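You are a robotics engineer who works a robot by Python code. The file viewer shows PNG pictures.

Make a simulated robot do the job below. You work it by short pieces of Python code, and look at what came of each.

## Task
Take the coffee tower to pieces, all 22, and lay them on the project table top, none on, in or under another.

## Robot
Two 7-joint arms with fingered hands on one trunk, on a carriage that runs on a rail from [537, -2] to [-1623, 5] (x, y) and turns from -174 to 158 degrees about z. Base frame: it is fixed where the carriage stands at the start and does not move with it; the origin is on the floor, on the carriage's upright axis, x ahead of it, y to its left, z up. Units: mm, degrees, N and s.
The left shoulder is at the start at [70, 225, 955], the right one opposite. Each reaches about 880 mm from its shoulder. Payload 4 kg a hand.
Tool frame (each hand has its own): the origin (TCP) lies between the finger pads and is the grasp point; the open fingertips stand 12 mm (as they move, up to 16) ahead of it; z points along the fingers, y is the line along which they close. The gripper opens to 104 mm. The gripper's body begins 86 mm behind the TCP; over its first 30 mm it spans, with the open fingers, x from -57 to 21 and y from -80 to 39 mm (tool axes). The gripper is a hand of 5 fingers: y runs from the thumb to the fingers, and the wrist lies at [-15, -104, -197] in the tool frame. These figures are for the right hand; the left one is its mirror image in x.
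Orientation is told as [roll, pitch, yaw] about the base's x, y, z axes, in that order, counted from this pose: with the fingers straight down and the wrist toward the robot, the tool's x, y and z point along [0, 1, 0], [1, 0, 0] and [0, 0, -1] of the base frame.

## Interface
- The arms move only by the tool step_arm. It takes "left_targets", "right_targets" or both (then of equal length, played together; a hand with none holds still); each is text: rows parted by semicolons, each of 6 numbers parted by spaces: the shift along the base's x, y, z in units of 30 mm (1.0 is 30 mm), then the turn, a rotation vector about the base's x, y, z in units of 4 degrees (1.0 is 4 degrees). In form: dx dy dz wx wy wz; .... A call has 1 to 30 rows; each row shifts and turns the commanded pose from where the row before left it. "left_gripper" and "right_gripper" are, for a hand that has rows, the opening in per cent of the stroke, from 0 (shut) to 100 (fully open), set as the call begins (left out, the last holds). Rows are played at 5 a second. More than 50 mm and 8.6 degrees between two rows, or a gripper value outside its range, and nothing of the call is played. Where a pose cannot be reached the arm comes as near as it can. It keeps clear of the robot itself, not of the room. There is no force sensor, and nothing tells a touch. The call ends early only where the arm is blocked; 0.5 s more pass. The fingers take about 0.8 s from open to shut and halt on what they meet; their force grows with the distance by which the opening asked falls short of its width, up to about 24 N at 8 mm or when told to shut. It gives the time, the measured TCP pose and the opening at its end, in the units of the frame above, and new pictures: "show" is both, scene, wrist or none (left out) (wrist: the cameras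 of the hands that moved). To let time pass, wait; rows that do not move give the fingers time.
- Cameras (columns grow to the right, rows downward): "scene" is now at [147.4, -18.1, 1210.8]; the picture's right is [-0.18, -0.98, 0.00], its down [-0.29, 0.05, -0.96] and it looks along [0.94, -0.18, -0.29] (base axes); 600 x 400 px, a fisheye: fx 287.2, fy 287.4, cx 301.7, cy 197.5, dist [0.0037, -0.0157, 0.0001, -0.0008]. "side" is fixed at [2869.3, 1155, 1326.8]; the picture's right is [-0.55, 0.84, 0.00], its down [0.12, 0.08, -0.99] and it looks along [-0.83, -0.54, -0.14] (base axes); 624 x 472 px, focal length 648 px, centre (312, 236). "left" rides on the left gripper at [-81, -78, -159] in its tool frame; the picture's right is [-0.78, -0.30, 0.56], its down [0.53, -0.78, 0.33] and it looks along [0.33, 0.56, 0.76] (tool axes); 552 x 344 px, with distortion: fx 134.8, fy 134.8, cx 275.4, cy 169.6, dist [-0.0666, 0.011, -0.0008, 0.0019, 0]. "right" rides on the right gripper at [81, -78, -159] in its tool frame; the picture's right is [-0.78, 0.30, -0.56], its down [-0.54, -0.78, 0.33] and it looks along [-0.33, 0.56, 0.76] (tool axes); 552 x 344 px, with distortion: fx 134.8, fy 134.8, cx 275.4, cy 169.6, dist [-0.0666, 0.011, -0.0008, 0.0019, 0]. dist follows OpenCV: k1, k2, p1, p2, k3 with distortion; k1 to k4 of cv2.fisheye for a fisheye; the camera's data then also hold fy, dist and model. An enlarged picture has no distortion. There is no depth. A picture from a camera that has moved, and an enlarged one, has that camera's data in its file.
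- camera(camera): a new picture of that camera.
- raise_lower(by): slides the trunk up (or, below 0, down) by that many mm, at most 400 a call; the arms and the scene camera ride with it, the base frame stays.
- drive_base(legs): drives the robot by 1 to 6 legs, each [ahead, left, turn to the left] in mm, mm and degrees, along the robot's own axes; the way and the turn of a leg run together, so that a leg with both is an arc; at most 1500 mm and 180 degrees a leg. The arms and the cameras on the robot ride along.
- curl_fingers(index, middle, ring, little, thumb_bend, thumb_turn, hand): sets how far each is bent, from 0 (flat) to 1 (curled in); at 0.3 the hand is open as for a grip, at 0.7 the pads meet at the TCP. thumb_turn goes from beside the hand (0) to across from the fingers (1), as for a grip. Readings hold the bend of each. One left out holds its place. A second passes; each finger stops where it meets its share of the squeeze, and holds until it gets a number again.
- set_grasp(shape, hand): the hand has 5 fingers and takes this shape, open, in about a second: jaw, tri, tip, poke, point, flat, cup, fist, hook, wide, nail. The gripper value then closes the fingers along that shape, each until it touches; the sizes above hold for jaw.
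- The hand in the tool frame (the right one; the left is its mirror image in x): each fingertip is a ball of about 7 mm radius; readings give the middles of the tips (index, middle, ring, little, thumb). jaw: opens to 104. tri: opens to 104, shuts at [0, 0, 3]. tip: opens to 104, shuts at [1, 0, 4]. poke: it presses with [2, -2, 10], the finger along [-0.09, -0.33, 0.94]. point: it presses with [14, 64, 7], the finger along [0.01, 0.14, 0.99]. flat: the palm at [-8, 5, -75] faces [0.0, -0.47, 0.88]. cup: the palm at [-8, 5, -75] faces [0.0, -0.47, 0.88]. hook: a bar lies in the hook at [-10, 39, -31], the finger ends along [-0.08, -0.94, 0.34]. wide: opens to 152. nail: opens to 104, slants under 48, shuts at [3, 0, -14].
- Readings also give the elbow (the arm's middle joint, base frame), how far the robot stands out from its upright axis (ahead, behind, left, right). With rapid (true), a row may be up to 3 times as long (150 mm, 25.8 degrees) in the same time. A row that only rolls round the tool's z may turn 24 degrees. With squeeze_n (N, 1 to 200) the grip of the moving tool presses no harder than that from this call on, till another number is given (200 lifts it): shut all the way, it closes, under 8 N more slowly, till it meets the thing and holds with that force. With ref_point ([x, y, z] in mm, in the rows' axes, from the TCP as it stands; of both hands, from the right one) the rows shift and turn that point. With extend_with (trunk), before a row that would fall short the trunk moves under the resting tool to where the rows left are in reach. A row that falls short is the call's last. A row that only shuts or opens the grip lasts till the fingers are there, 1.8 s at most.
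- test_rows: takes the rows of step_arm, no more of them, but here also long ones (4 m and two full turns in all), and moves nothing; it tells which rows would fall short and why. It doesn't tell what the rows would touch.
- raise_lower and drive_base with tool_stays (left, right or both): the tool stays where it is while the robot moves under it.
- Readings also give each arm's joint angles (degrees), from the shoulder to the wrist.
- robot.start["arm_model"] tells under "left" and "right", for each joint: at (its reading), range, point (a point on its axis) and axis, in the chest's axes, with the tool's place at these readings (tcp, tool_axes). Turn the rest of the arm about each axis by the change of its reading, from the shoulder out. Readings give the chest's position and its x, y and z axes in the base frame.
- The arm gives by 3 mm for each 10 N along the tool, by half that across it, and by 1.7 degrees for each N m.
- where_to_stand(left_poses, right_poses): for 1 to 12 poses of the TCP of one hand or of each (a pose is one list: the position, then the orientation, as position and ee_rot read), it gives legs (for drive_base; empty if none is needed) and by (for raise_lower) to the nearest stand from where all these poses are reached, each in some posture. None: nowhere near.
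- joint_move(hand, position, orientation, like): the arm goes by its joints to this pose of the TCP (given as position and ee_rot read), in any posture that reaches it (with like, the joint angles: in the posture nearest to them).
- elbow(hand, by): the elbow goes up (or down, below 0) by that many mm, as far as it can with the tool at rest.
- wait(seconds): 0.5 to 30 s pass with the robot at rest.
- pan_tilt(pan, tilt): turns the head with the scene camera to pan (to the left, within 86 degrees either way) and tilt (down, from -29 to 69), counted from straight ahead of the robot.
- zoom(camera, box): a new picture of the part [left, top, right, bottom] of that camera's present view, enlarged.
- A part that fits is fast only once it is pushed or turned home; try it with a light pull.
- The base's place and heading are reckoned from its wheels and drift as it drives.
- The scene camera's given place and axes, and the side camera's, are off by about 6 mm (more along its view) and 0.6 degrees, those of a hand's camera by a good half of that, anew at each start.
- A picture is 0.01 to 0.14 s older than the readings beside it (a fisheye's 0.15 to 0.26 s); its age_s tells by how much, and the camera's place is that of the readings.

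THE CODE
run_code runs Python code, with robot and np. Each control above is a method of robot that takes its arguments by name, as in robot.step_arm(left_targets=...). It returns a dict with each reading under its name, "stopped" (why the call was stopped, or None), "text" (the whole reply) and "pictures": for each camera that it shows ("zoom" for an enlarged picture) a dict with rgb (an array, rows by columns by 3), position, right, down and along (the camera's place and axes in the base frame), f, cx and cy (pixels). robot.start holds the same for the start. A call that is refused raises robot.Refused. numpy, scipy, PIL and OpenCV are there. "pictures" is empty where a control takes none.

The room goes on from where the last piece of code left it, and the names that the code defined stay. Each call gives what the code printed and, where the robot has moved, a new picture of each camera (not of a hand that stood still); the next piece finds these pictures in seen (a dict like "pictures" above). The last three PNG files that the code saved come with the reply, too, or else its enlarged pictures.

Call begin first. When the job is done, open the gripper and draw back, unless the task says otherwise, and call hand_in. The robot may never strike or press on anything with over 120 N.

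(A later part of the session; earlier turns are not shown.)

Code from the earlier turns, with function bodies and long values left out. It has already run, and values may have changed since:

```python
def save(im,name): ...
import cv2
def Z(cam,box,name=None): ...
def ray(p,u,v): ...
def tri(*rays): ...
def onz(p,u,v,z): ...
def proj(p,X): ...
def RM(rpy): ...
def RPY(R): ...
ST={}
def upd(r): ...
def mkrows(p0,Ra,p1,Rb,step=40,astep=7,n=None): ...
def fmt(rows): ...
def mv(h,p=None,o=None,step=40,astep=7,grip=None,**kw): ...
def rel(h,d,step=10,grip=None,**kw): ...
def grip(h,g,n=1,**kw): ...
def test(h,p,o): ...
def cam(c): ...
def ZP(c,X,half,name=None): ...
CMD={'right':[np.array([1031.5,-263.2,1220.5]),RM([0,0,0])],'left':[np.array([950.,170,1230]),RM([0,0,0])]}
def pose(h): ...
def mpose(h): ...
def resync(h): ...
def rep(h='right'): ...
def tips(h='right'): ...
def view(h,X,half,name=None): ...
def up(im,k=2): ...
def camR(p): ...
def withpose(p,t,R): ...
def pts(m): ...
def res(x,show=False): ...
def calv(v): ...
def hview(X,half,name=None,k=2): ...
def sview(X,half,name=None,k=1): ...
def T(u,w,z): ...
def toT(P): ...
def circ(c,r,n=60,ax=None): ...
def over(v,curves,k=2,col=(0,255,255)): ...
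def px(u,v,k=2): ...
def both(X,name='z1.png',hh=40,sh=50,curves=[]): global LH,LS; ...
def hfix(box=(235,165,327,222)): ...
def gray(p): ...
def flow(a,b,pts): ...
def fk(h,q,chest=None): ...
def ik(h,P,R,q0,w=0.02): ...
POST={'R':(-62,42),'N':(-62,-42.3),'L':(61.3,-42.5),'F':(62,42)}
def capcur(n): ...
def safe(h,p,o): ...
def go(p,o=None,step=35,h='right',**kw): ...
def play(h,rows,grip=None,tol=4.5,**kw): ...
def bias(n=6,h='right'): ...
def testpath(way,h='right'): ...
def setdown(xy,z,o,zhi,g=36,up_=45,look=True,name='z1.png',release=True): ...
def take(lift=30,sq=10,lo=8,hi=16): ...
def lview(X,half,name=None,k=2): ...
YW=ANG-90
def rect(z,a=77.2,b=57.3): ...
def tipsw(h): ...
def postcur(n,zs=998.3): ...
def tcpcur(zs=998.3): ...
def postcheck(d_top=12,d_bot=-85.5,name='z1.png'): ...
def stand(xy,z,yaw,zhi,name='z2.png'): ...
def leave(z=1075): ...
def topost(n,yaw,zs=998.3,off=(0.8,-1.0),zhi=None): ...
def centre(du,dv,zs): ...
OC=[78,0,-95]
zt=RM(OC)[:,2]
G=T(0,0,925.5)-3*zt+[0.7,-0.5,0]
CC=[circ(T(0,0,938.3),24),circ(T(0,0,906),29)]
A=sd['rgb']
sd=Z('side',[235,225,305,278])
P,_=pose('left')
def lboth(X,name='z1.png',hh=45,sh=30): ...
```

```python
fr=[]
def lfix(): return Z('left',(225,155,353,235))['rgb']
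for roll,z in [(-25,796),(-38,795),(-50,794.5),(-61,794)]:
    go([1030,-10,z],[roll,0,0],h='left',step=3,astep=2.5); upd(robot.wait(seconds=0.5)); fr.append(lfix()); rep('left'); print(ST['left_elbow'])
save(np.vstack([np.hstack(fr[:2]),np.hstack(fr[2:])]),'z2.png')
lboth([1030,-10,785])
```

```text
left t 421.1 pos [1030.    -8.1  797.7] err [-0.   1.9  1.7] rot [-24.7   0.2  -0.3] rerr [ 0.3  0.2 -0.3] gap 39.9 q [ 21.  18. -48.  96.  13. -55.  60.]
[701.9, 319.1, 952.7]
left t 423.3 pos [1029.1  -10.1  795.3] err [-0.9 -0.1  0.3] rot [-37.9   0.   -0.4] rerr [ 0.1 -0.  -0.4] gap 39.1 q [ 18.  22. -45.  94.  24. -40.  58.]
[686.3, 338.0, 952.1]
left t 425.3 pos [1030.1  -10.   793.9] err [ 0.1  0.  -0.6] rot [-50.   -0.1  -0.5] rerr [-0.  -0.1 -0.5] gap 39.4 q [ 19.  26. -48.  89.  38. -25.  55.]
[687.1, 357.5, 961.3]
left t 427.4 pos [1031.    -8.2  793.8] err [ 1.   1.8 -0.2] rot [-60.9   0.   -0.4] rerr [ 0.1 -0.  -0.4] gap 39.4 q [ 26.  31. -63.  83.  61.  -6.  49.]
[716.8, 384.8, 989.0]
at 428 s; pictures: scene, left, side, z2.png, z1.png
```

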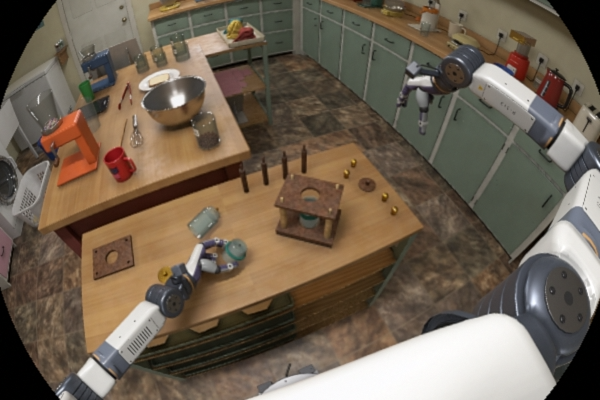

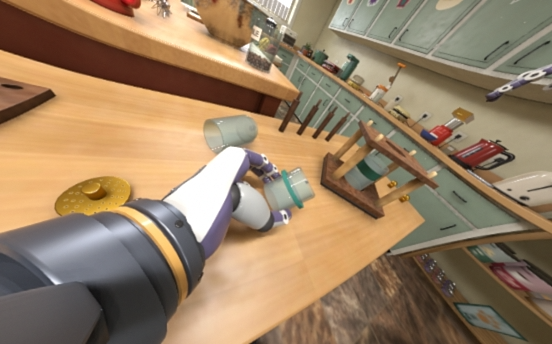

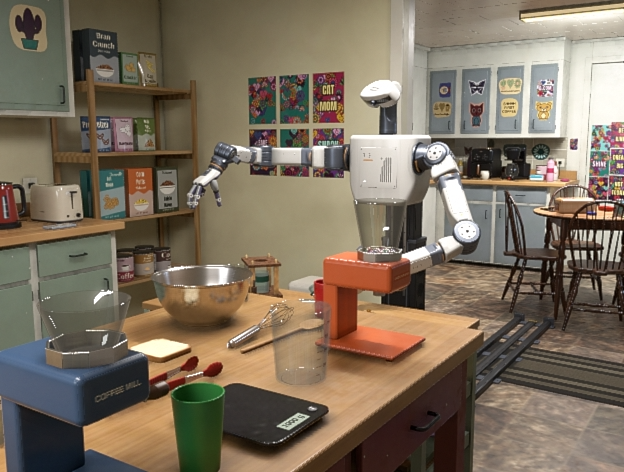

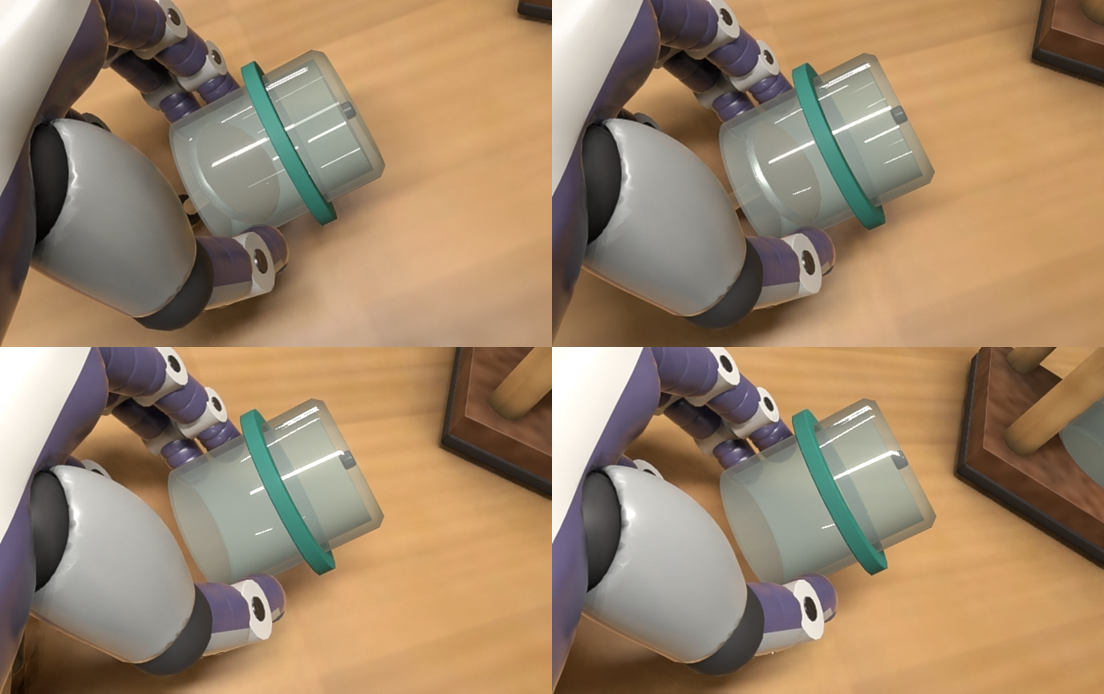

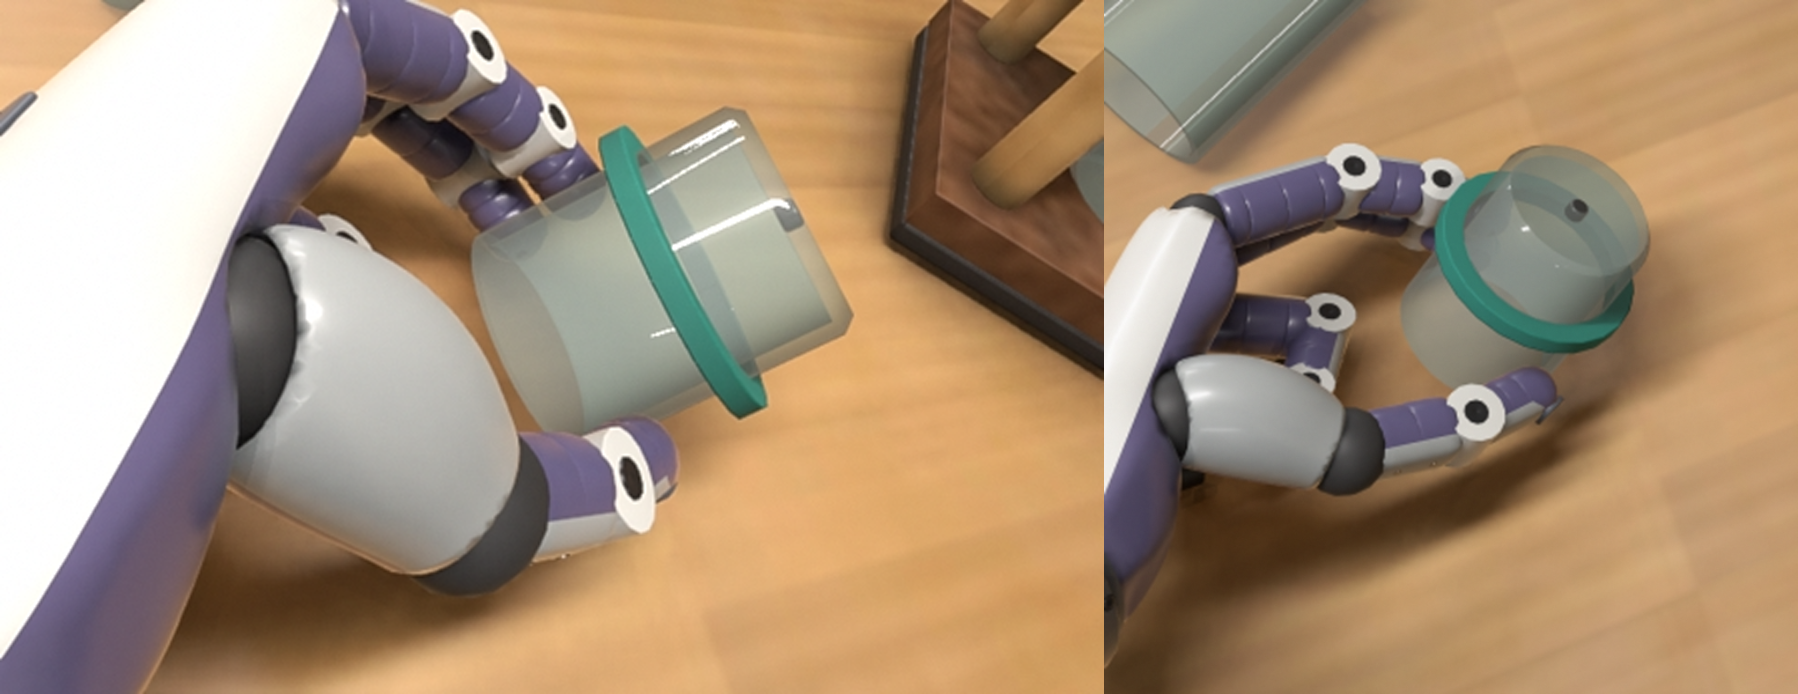

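```python
rel('left',[0,0,50],step=4); go([1030,-10,900],[-20,0,0],h='left',step=10,astep=5); rep('left')
lboth([1015,50,775],hh=55,sh=50)
```

```text
left t 435.5 pos [1029.6   -9.6  900.2] err [-0.4  0.4  0.2] rot [-19.5   0.1  -0.3] rerr [ 0.5  0.1 -0.3] gap 39.2 q [ 31.  20. -50. 108.  16. -76.  63.]
at 436 s; pictures: scene, left, side, z1.png
```

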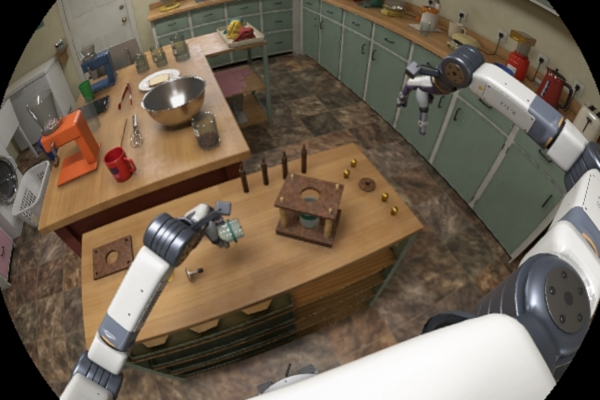

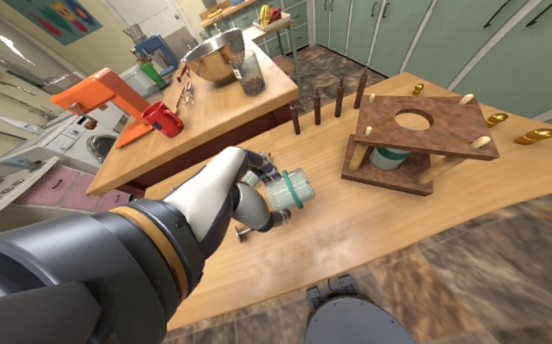

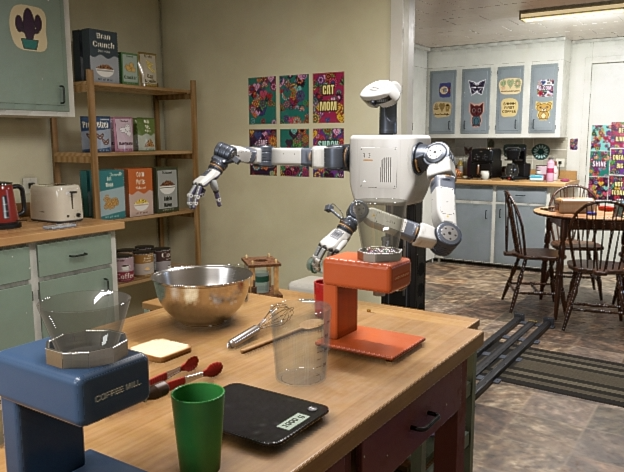

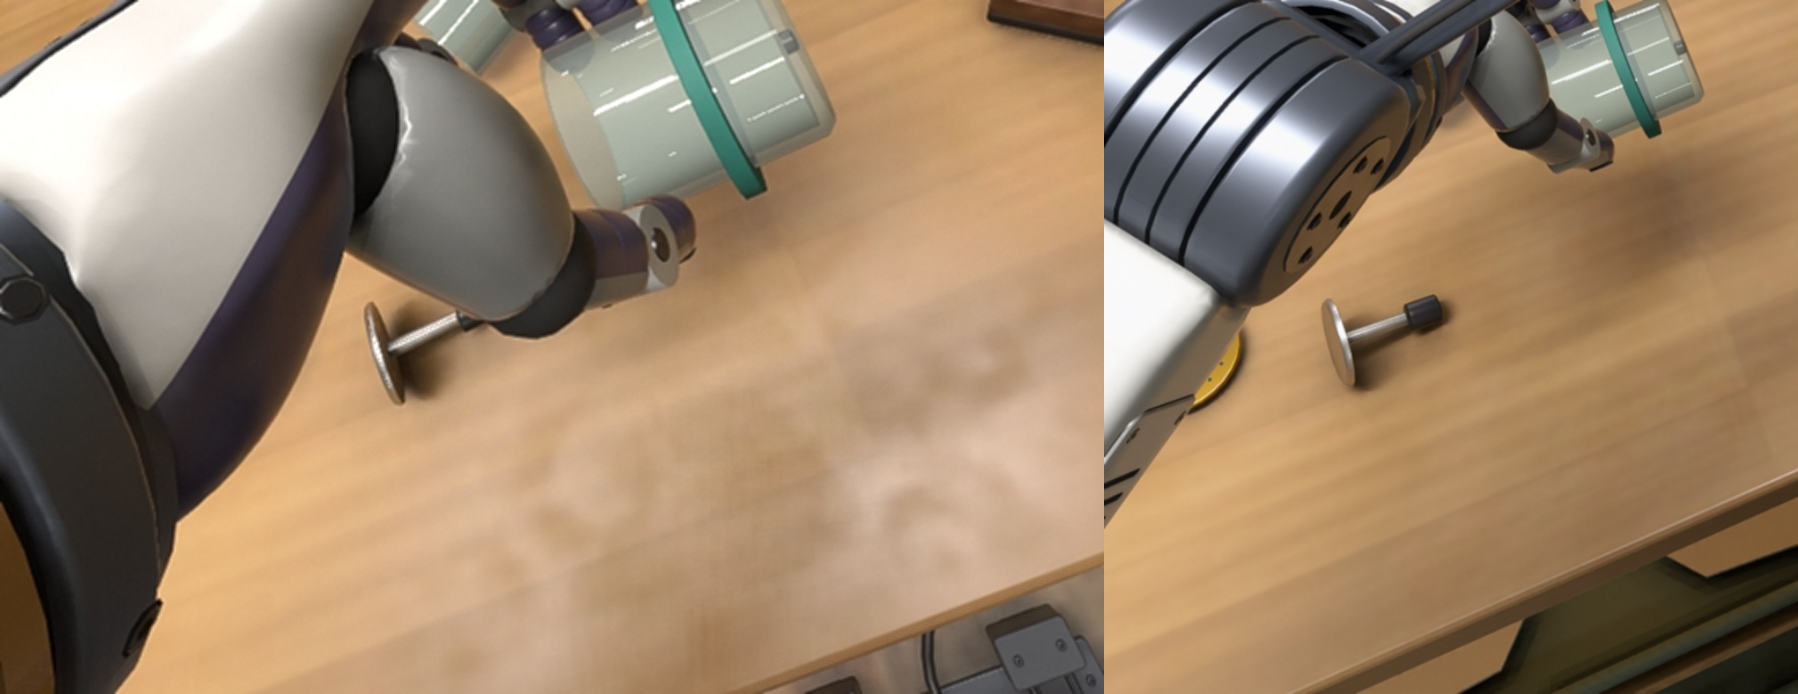

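```python
F0=sview([1030,90,775],25)
for xy,yaw in [((965,-40),-95),((965,-40),-80),((965,-70),-95)]:
    x,y=xy
    print(xy,yaw,testpath([([1010,-20,950],[20,0,-20]),([x,y,930],[60,0,yaw+20]),([x,y,900],[78,0,yaw]),([x,y,795],None)],'left')[:200])
    q,e=ik('left',np.array([x,y,806]),RM([78,0,yaw]),np.array([40,0,-90,80,-30,-50,20.])); print('    ',q.round(),e.round(1),fk('left',q)[2][[3,5]].round().tolist())
upd(robot.wait(seconds=3)); F1=sview([1030,90,775],25); save(np.hstack([F0['rgb'],F1['rgb']]),'z2.png')
```

```text
(965, -40) -95 every row is in reach
     [  39.   27. -104.   97.  -66.  -46.   33.] 0.0 [[765.0, 363.0, 1011.0], [785.0, 81.0, 862.0]]
(965, -40) -80 every row is in reach
     [  34.   21. -101.   95.  -58.  -61.   24.] 0.0 [[751.0, 326.0, 984.0], [760.0, 30.0, 862.0]]
(965, -70) -95 every row is in reach
     [  39.   23. -104.   94.  -63.  -47.   30.] 0.0 [[770.0, 338.0, 1002.0], [785.0, 51.0, 862.0]]
at 441 s; pictures: scene, side, z2.png
```

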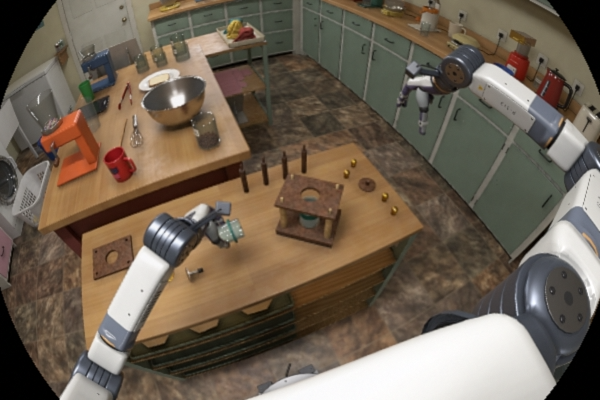

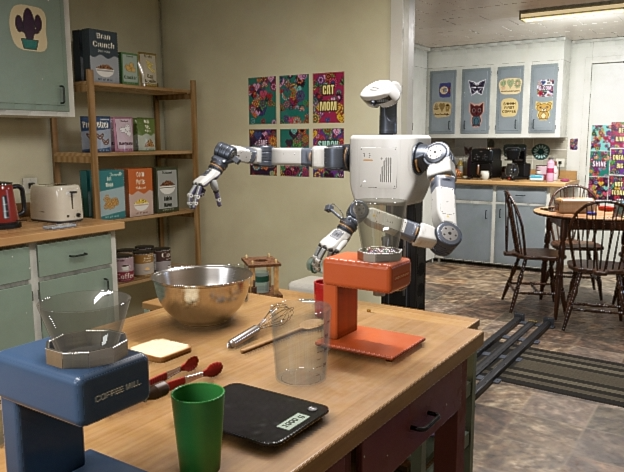

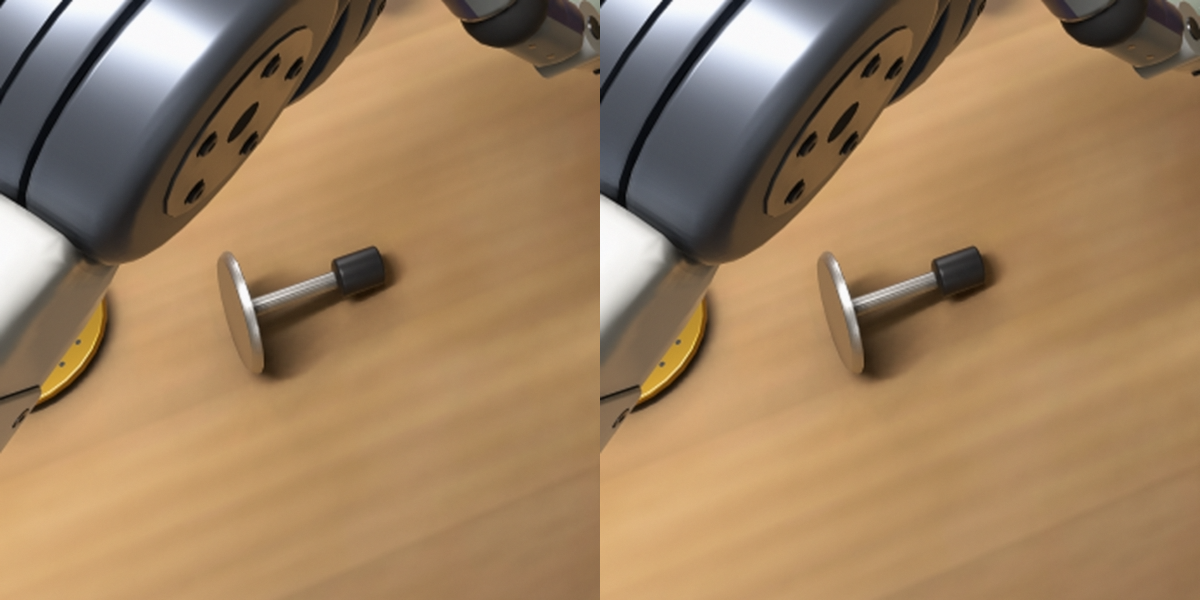

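```python
x,y=962,-30
go([1010,-20,950],[20,0,-20],h='left',step=20); go([x,y,930],[60,0,-75],h='left',step=20); go([x,y,900],[78,0,-95],h='left',step=20); go([x,y,825],h='left',step=15); rep('left')
mv('left',[x,y,812],step=4)
for i in range(5):
    rel('left',[0,0,-1.5]); print(CMD['left'][0][2].round(1),ST['left_position'],ST['left_ee_rot'],ST['left_finger_gap'])
lboth([x,y,790],hh=45,sh=45)
```

```text
left t 450.6 pos [961.  -30.2 823.6] err [-1.  -0.2 -1.4] rot [ 78.4   0.2 -94.8] rerr [ 0.17 -0.42  0.2 ] gap 39.4 q [  50.   27. -118.  101.  -60.  -56.   36.]
810.5 [962.5, -29.5, 808.4] [78.4, 0.3, -94.9] 39.4
809.0 [962.9, -29.2, 810.0] [78.4, 0.3, -94.9] 39.4
807.5 [963.0, -29.2, 809.8] [78.4, 0.2, -94.9] 39.4
806.0 [964.0, -29.5, 807.6] [78.5, 0.2, -94.9] 39.3
804.5 [964.1, -29.7, 807.1] [78.6, 0.1, -94.9] 39.9
at 454 s; pictures: scene, left, side, z1.png
```

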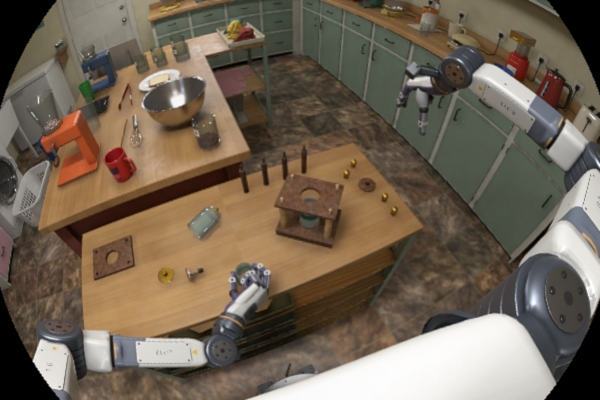

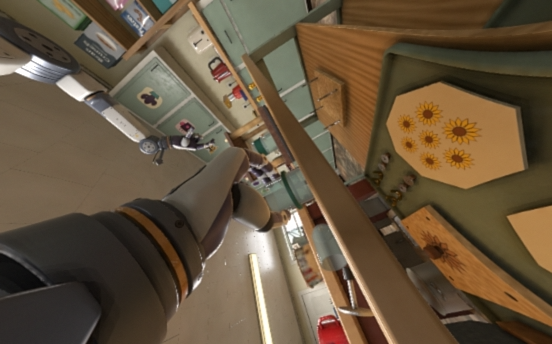

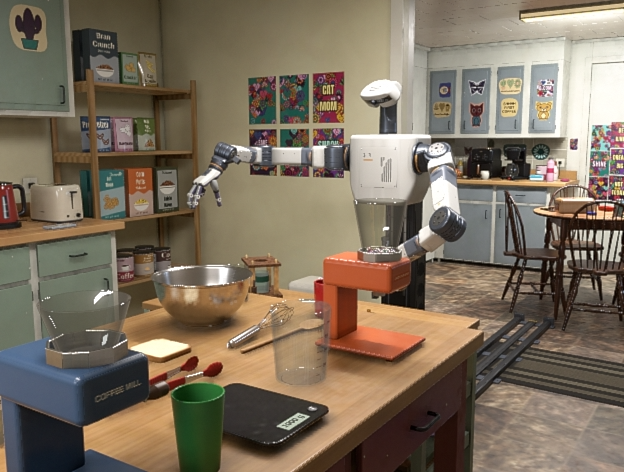

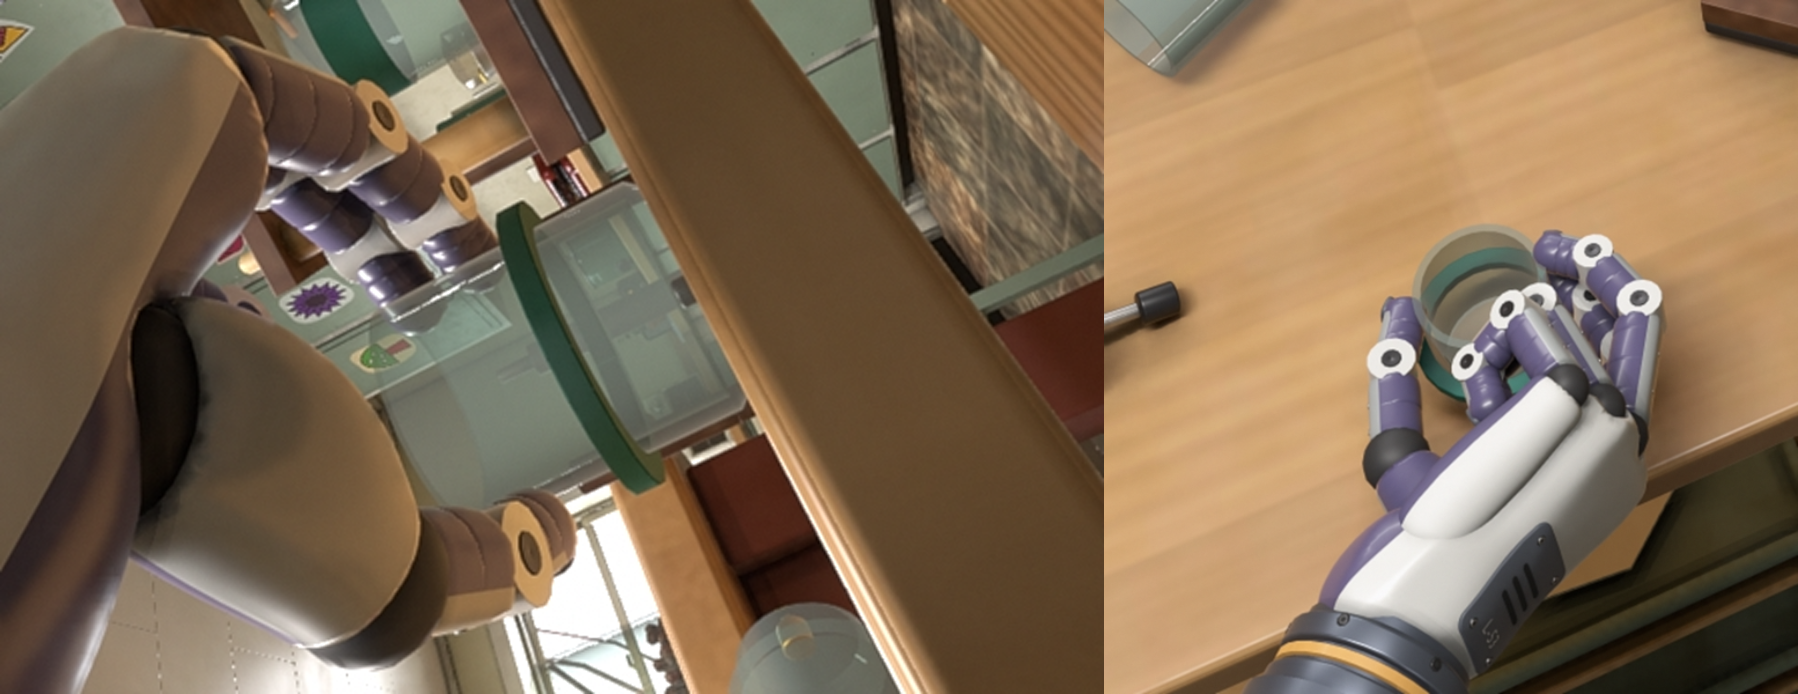

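```python
rel('left',[0,0,1.5]); grip('left',50,2); grip('left',78,1); rel('left',[0,0,50],step=8); go([x,y,950],h='left',step=25)
go([1000,-40,1010],[30,0,-60],h='left',step=25); go([1020,-100,1010],[0,0,YW],h='left',step=25)
upd(robot.set_grasp(shape='wide',hand='left'))
go(T(-4,0,1000),h='left'); go(T(-4,0,935),h='left',step=20); mv('left',T(-4,0,896),step=8,grip=92); rep('left'); print(bias(6,'left')); tips('left')
both(T(0,0,900),hh=60,sh=60,curves=[rect(900.7)]+tipsw('left'))
Z('side',[225,225,300,285],'z2.png')
```

```text
left t 471.0 pos [1052.3 -254.8  896.2] err [-1.43 -0.27  0.2 ] rot [  0.2  -0.1 -41.6] rerr [ 0.08 -0.21 -0.46] gap 140.7 q [ 69. -13. -92.  59.  47. -53.  42.]
(array([-0.62,  0.28, -0.93]), array([ 0.17, -0.11, -0.34]))
   wide 140.7 [[-6.6, 76.8, -8.8], [11.3, 77.4, -7.7], [27.1, 77.7, -12.8], [44.2, 73.2, -31.9], [0.0, -78.2, -8.9]] [0.19, 0.2, 0.18, 0.07, 0.0, 1.0]
at 472 s; pictures: scene, left, side, z1.png, z2.png
```

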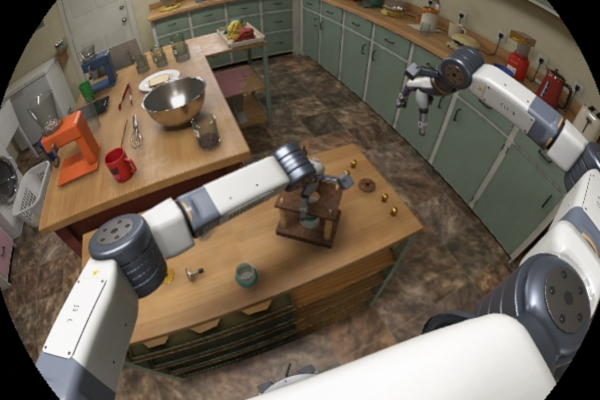

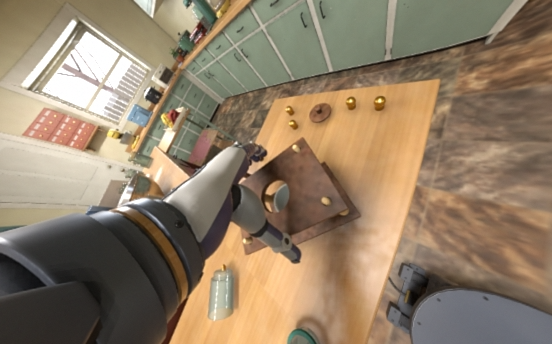

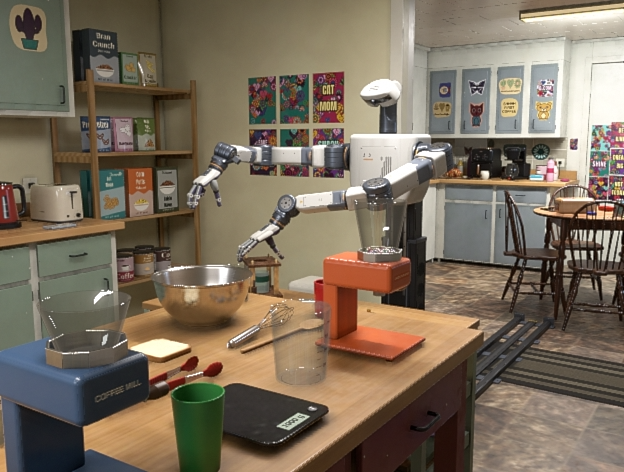

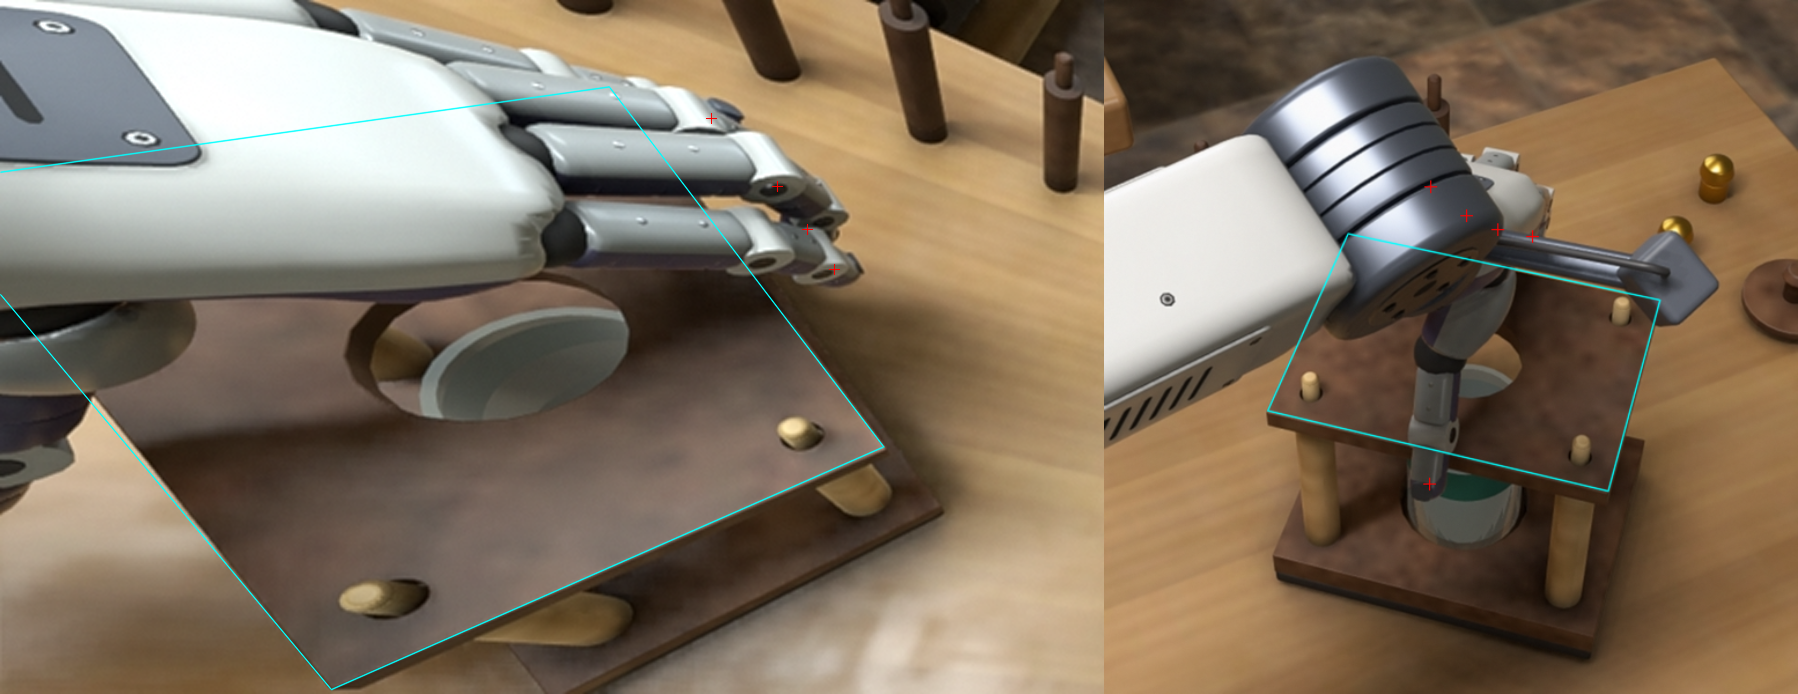

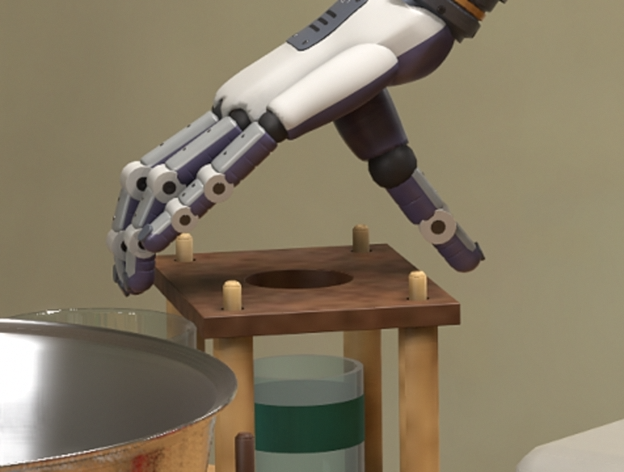

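```python
grip('left',81,2,squeeze_n=20); grip('left',69,3); rep('left'); tips('left')
rel('left',[0,0,10],step=1.5); rep('left'); tips('left')
Z('side',[225,230,300,300],'z1.png')
sview(T(0,0,850),45,'z2.png')
```

```text
left t 477.2 pos [1053.1 -252.7  897.7] err [-0.63  1.83  1.7 ] rot [  0.2   0.2 -41.6] rerr [ 0.28  0.02 -0.46] gap 112.7 q [ 69. -13. -91.  59.  47. -53.  42.]
   wide 112.7 [[-5.9, 63.9, -0.6], [10.6, 63.1, 0.8], [28.3, 63.4, -1.1], [43.4, 57.0, -18.6], [-1.9, -62.0, -0.3]] [0.28, 0.28, 0.28, 0.32, 0.38, 0.96]
left t 479.1 pos [1053.9 -255.   905.3] err [ 0.17 -0.47 -0.7 ] rot [  0.2   0.  -41.5] rerr [ 0.15 -0.13 -0.36] gap 110.8 q [ 70. -13. -91.  60.  47. -54.  42.]
   wide 110.8 [[-6.3, 63.2, -0.7], [10.6, 63.1, 0.8], [26.8, 62.6, -0.5], [43.4, 57.0, -18.6], [0.0, -63.2, -0.7]] [0.28, 0.28, 0.28, 0.32, 0.36, 0.97]
at 480 s; pictures: scene, left, side, z1.png, z2.png
```

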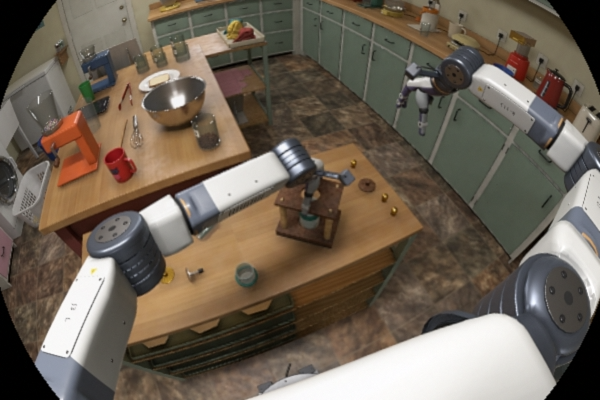

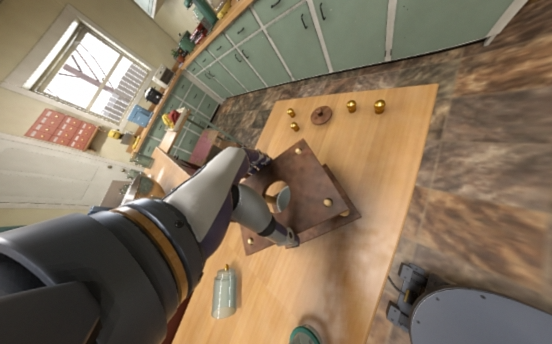

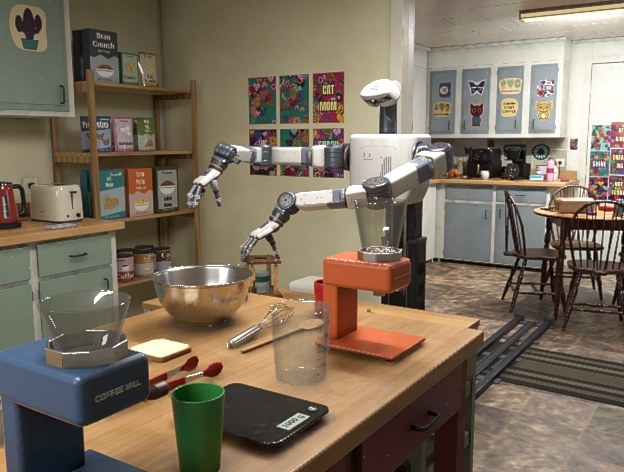

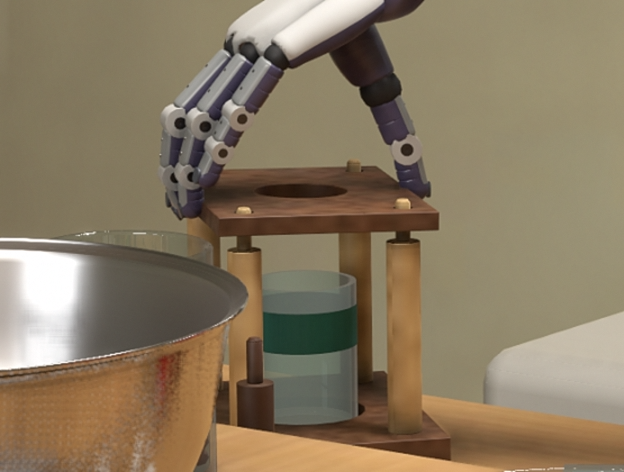

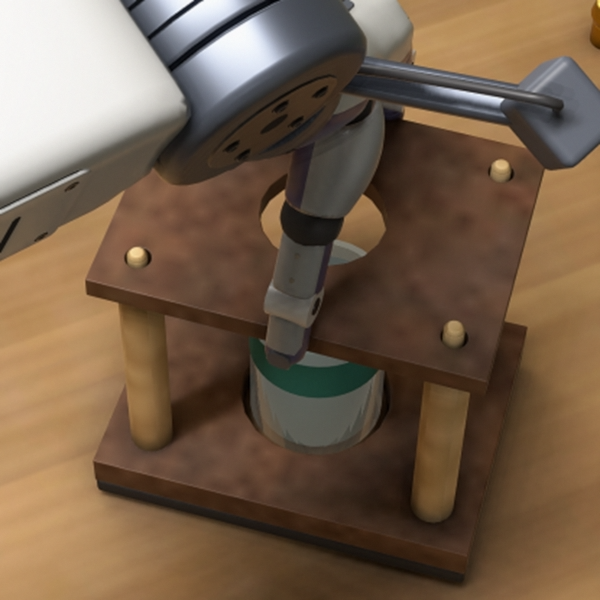

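```python
rel('left',[0,0,30],step=2.5); rep('left'); A=Z('side',[225,220,300,300])['rgb']; save(A,'z1.png')
P,_=pose('left')
go(P+[0,0,30],h='left',step=15); go([1005,365,965],[0,0,0],h='left',step=25); go([1005,365,795],h='left',step=25); rep('left'); tips('left')
go([1005,365,776],h='left',step=5)
for i in range(4):
    rel('left',[0,0,-1.5]); print(CMD['left'][0][2].round(1),ST['left_position'],ST['left_ee_rot'],ST['left_finger_gap'])
grip('left',76,2); grip('left',90,1); rel('left',[0,0,60],step=10)
lview([1005,365,770],60,'z2.png')
go([960,400,1150],h='left')
```

```text
left t 484.5 pos [1053.9 -253.   936.5] err [0.17 1.53 0.5 ] rot [  0.2   0.  -41.5] rerr [ 0.15 -0.13 -0.36] gap 113.9 q [ 73. -12. -90.  63.  50. -56.  42.]
left t 493.2 pos [1006.5  365.2  794. ] err [ 1.5  0.2 -1. ] rot [ 0.2  0.3 -0.2] rerr [ 0.2  0.3 -0.2] gap 112.5 q [ 51.  69. -91. 101.  25. -35.  69.]
   wide 112.5 [[-6.1, 61.8, 0.0], [11.1, 61.2, 1.4], [26.7, 59.8, -0.1], [43.4, 57.0, -18.6], [-1.0, -64.2, -0.2]] [0.3, 0.29, 0.29, 0.32, 0.38, 0.96]
774.5 [1005.9, 365.6, 775.4] [0.2, 0.3, -0.2] 112.5
773.0 [1006.2, 366.2, 772.4] [0.2, 0.3, -0.2] 112.5
771.5 [1004.7, 367.1, 771.1] [0.3, 0.3, -0.2] 112.5
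770.0 [1006.2, 368.1, 770.4] [0.3, 0.2, -0.2] 112.6
at 503 s; pictures: scene, left, side, z1.png, z2.png
```

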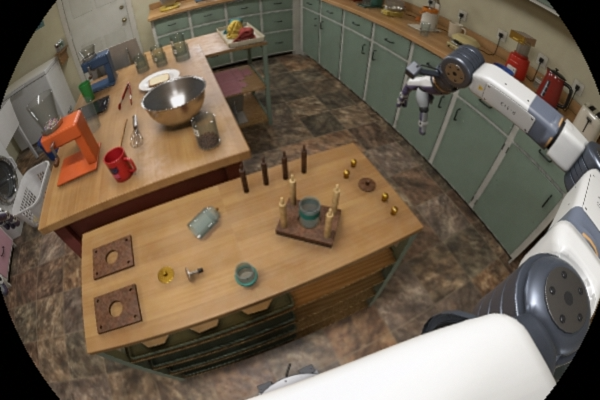

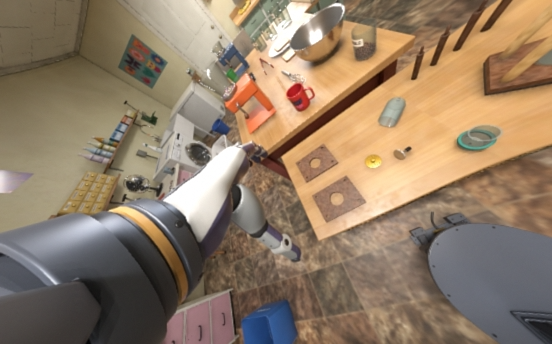

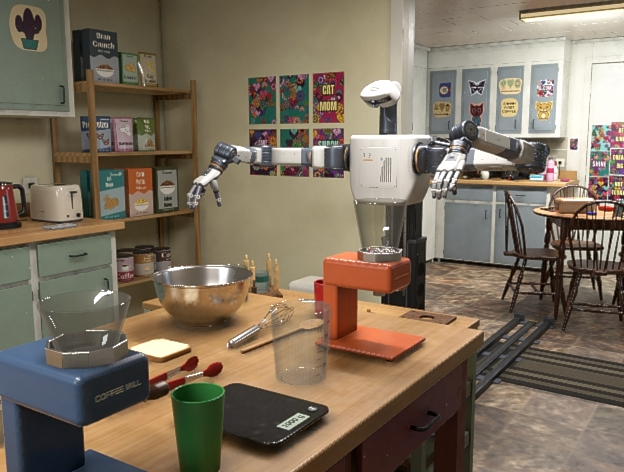

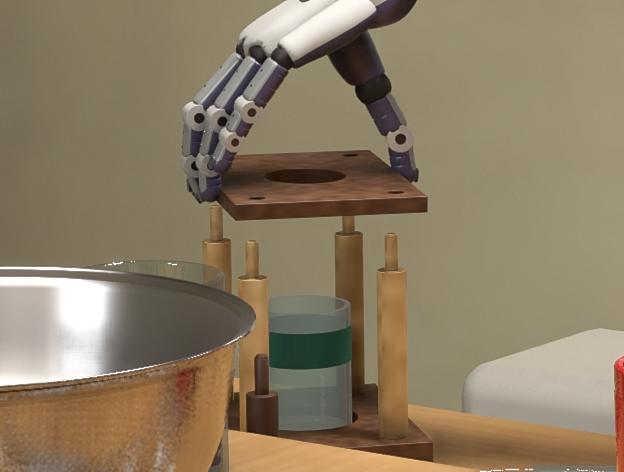

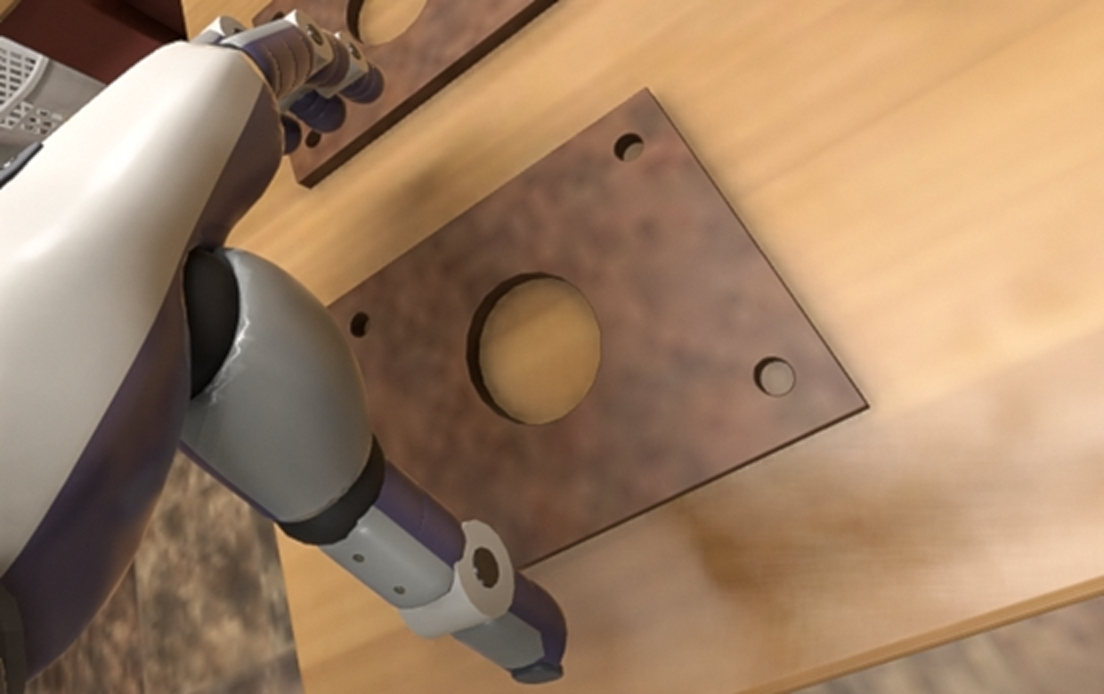

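```python
go(T(0,0,1000)+[62,-70,0],[0,0,0],grip=40); rep()
cur=[circ(T(0,0,866),29),circ(T(0,0,789.2),33)]
for n in POST: cur+=[circ(T(*POST[n],890.7),8.75),circ(T(*POST[n],789.2),8.75)]
both(T(0,0,830),curves=cur,hh=36,sh=36)
v=hview(T(0,0,830),29); s_=sview(T(0,0,810),30)
save(np.hstack([up(v['rgb']),cv2.resize(s_['rgb'],(694,694))]),'z2.png')
```

```text
right t 507.1 pos [1120.2 -320.3 1003.4] err [1.84 1.22 3.4 ] rot [ 0.2 -0.1  0. ] rerr [ 0.2 -0.1  0. ] gap 40.9 q [  83.   61.  -90.   99. -120.   57. -133.]
at 507 s; pictures: scene, right, side, z1.png, z2.png
```

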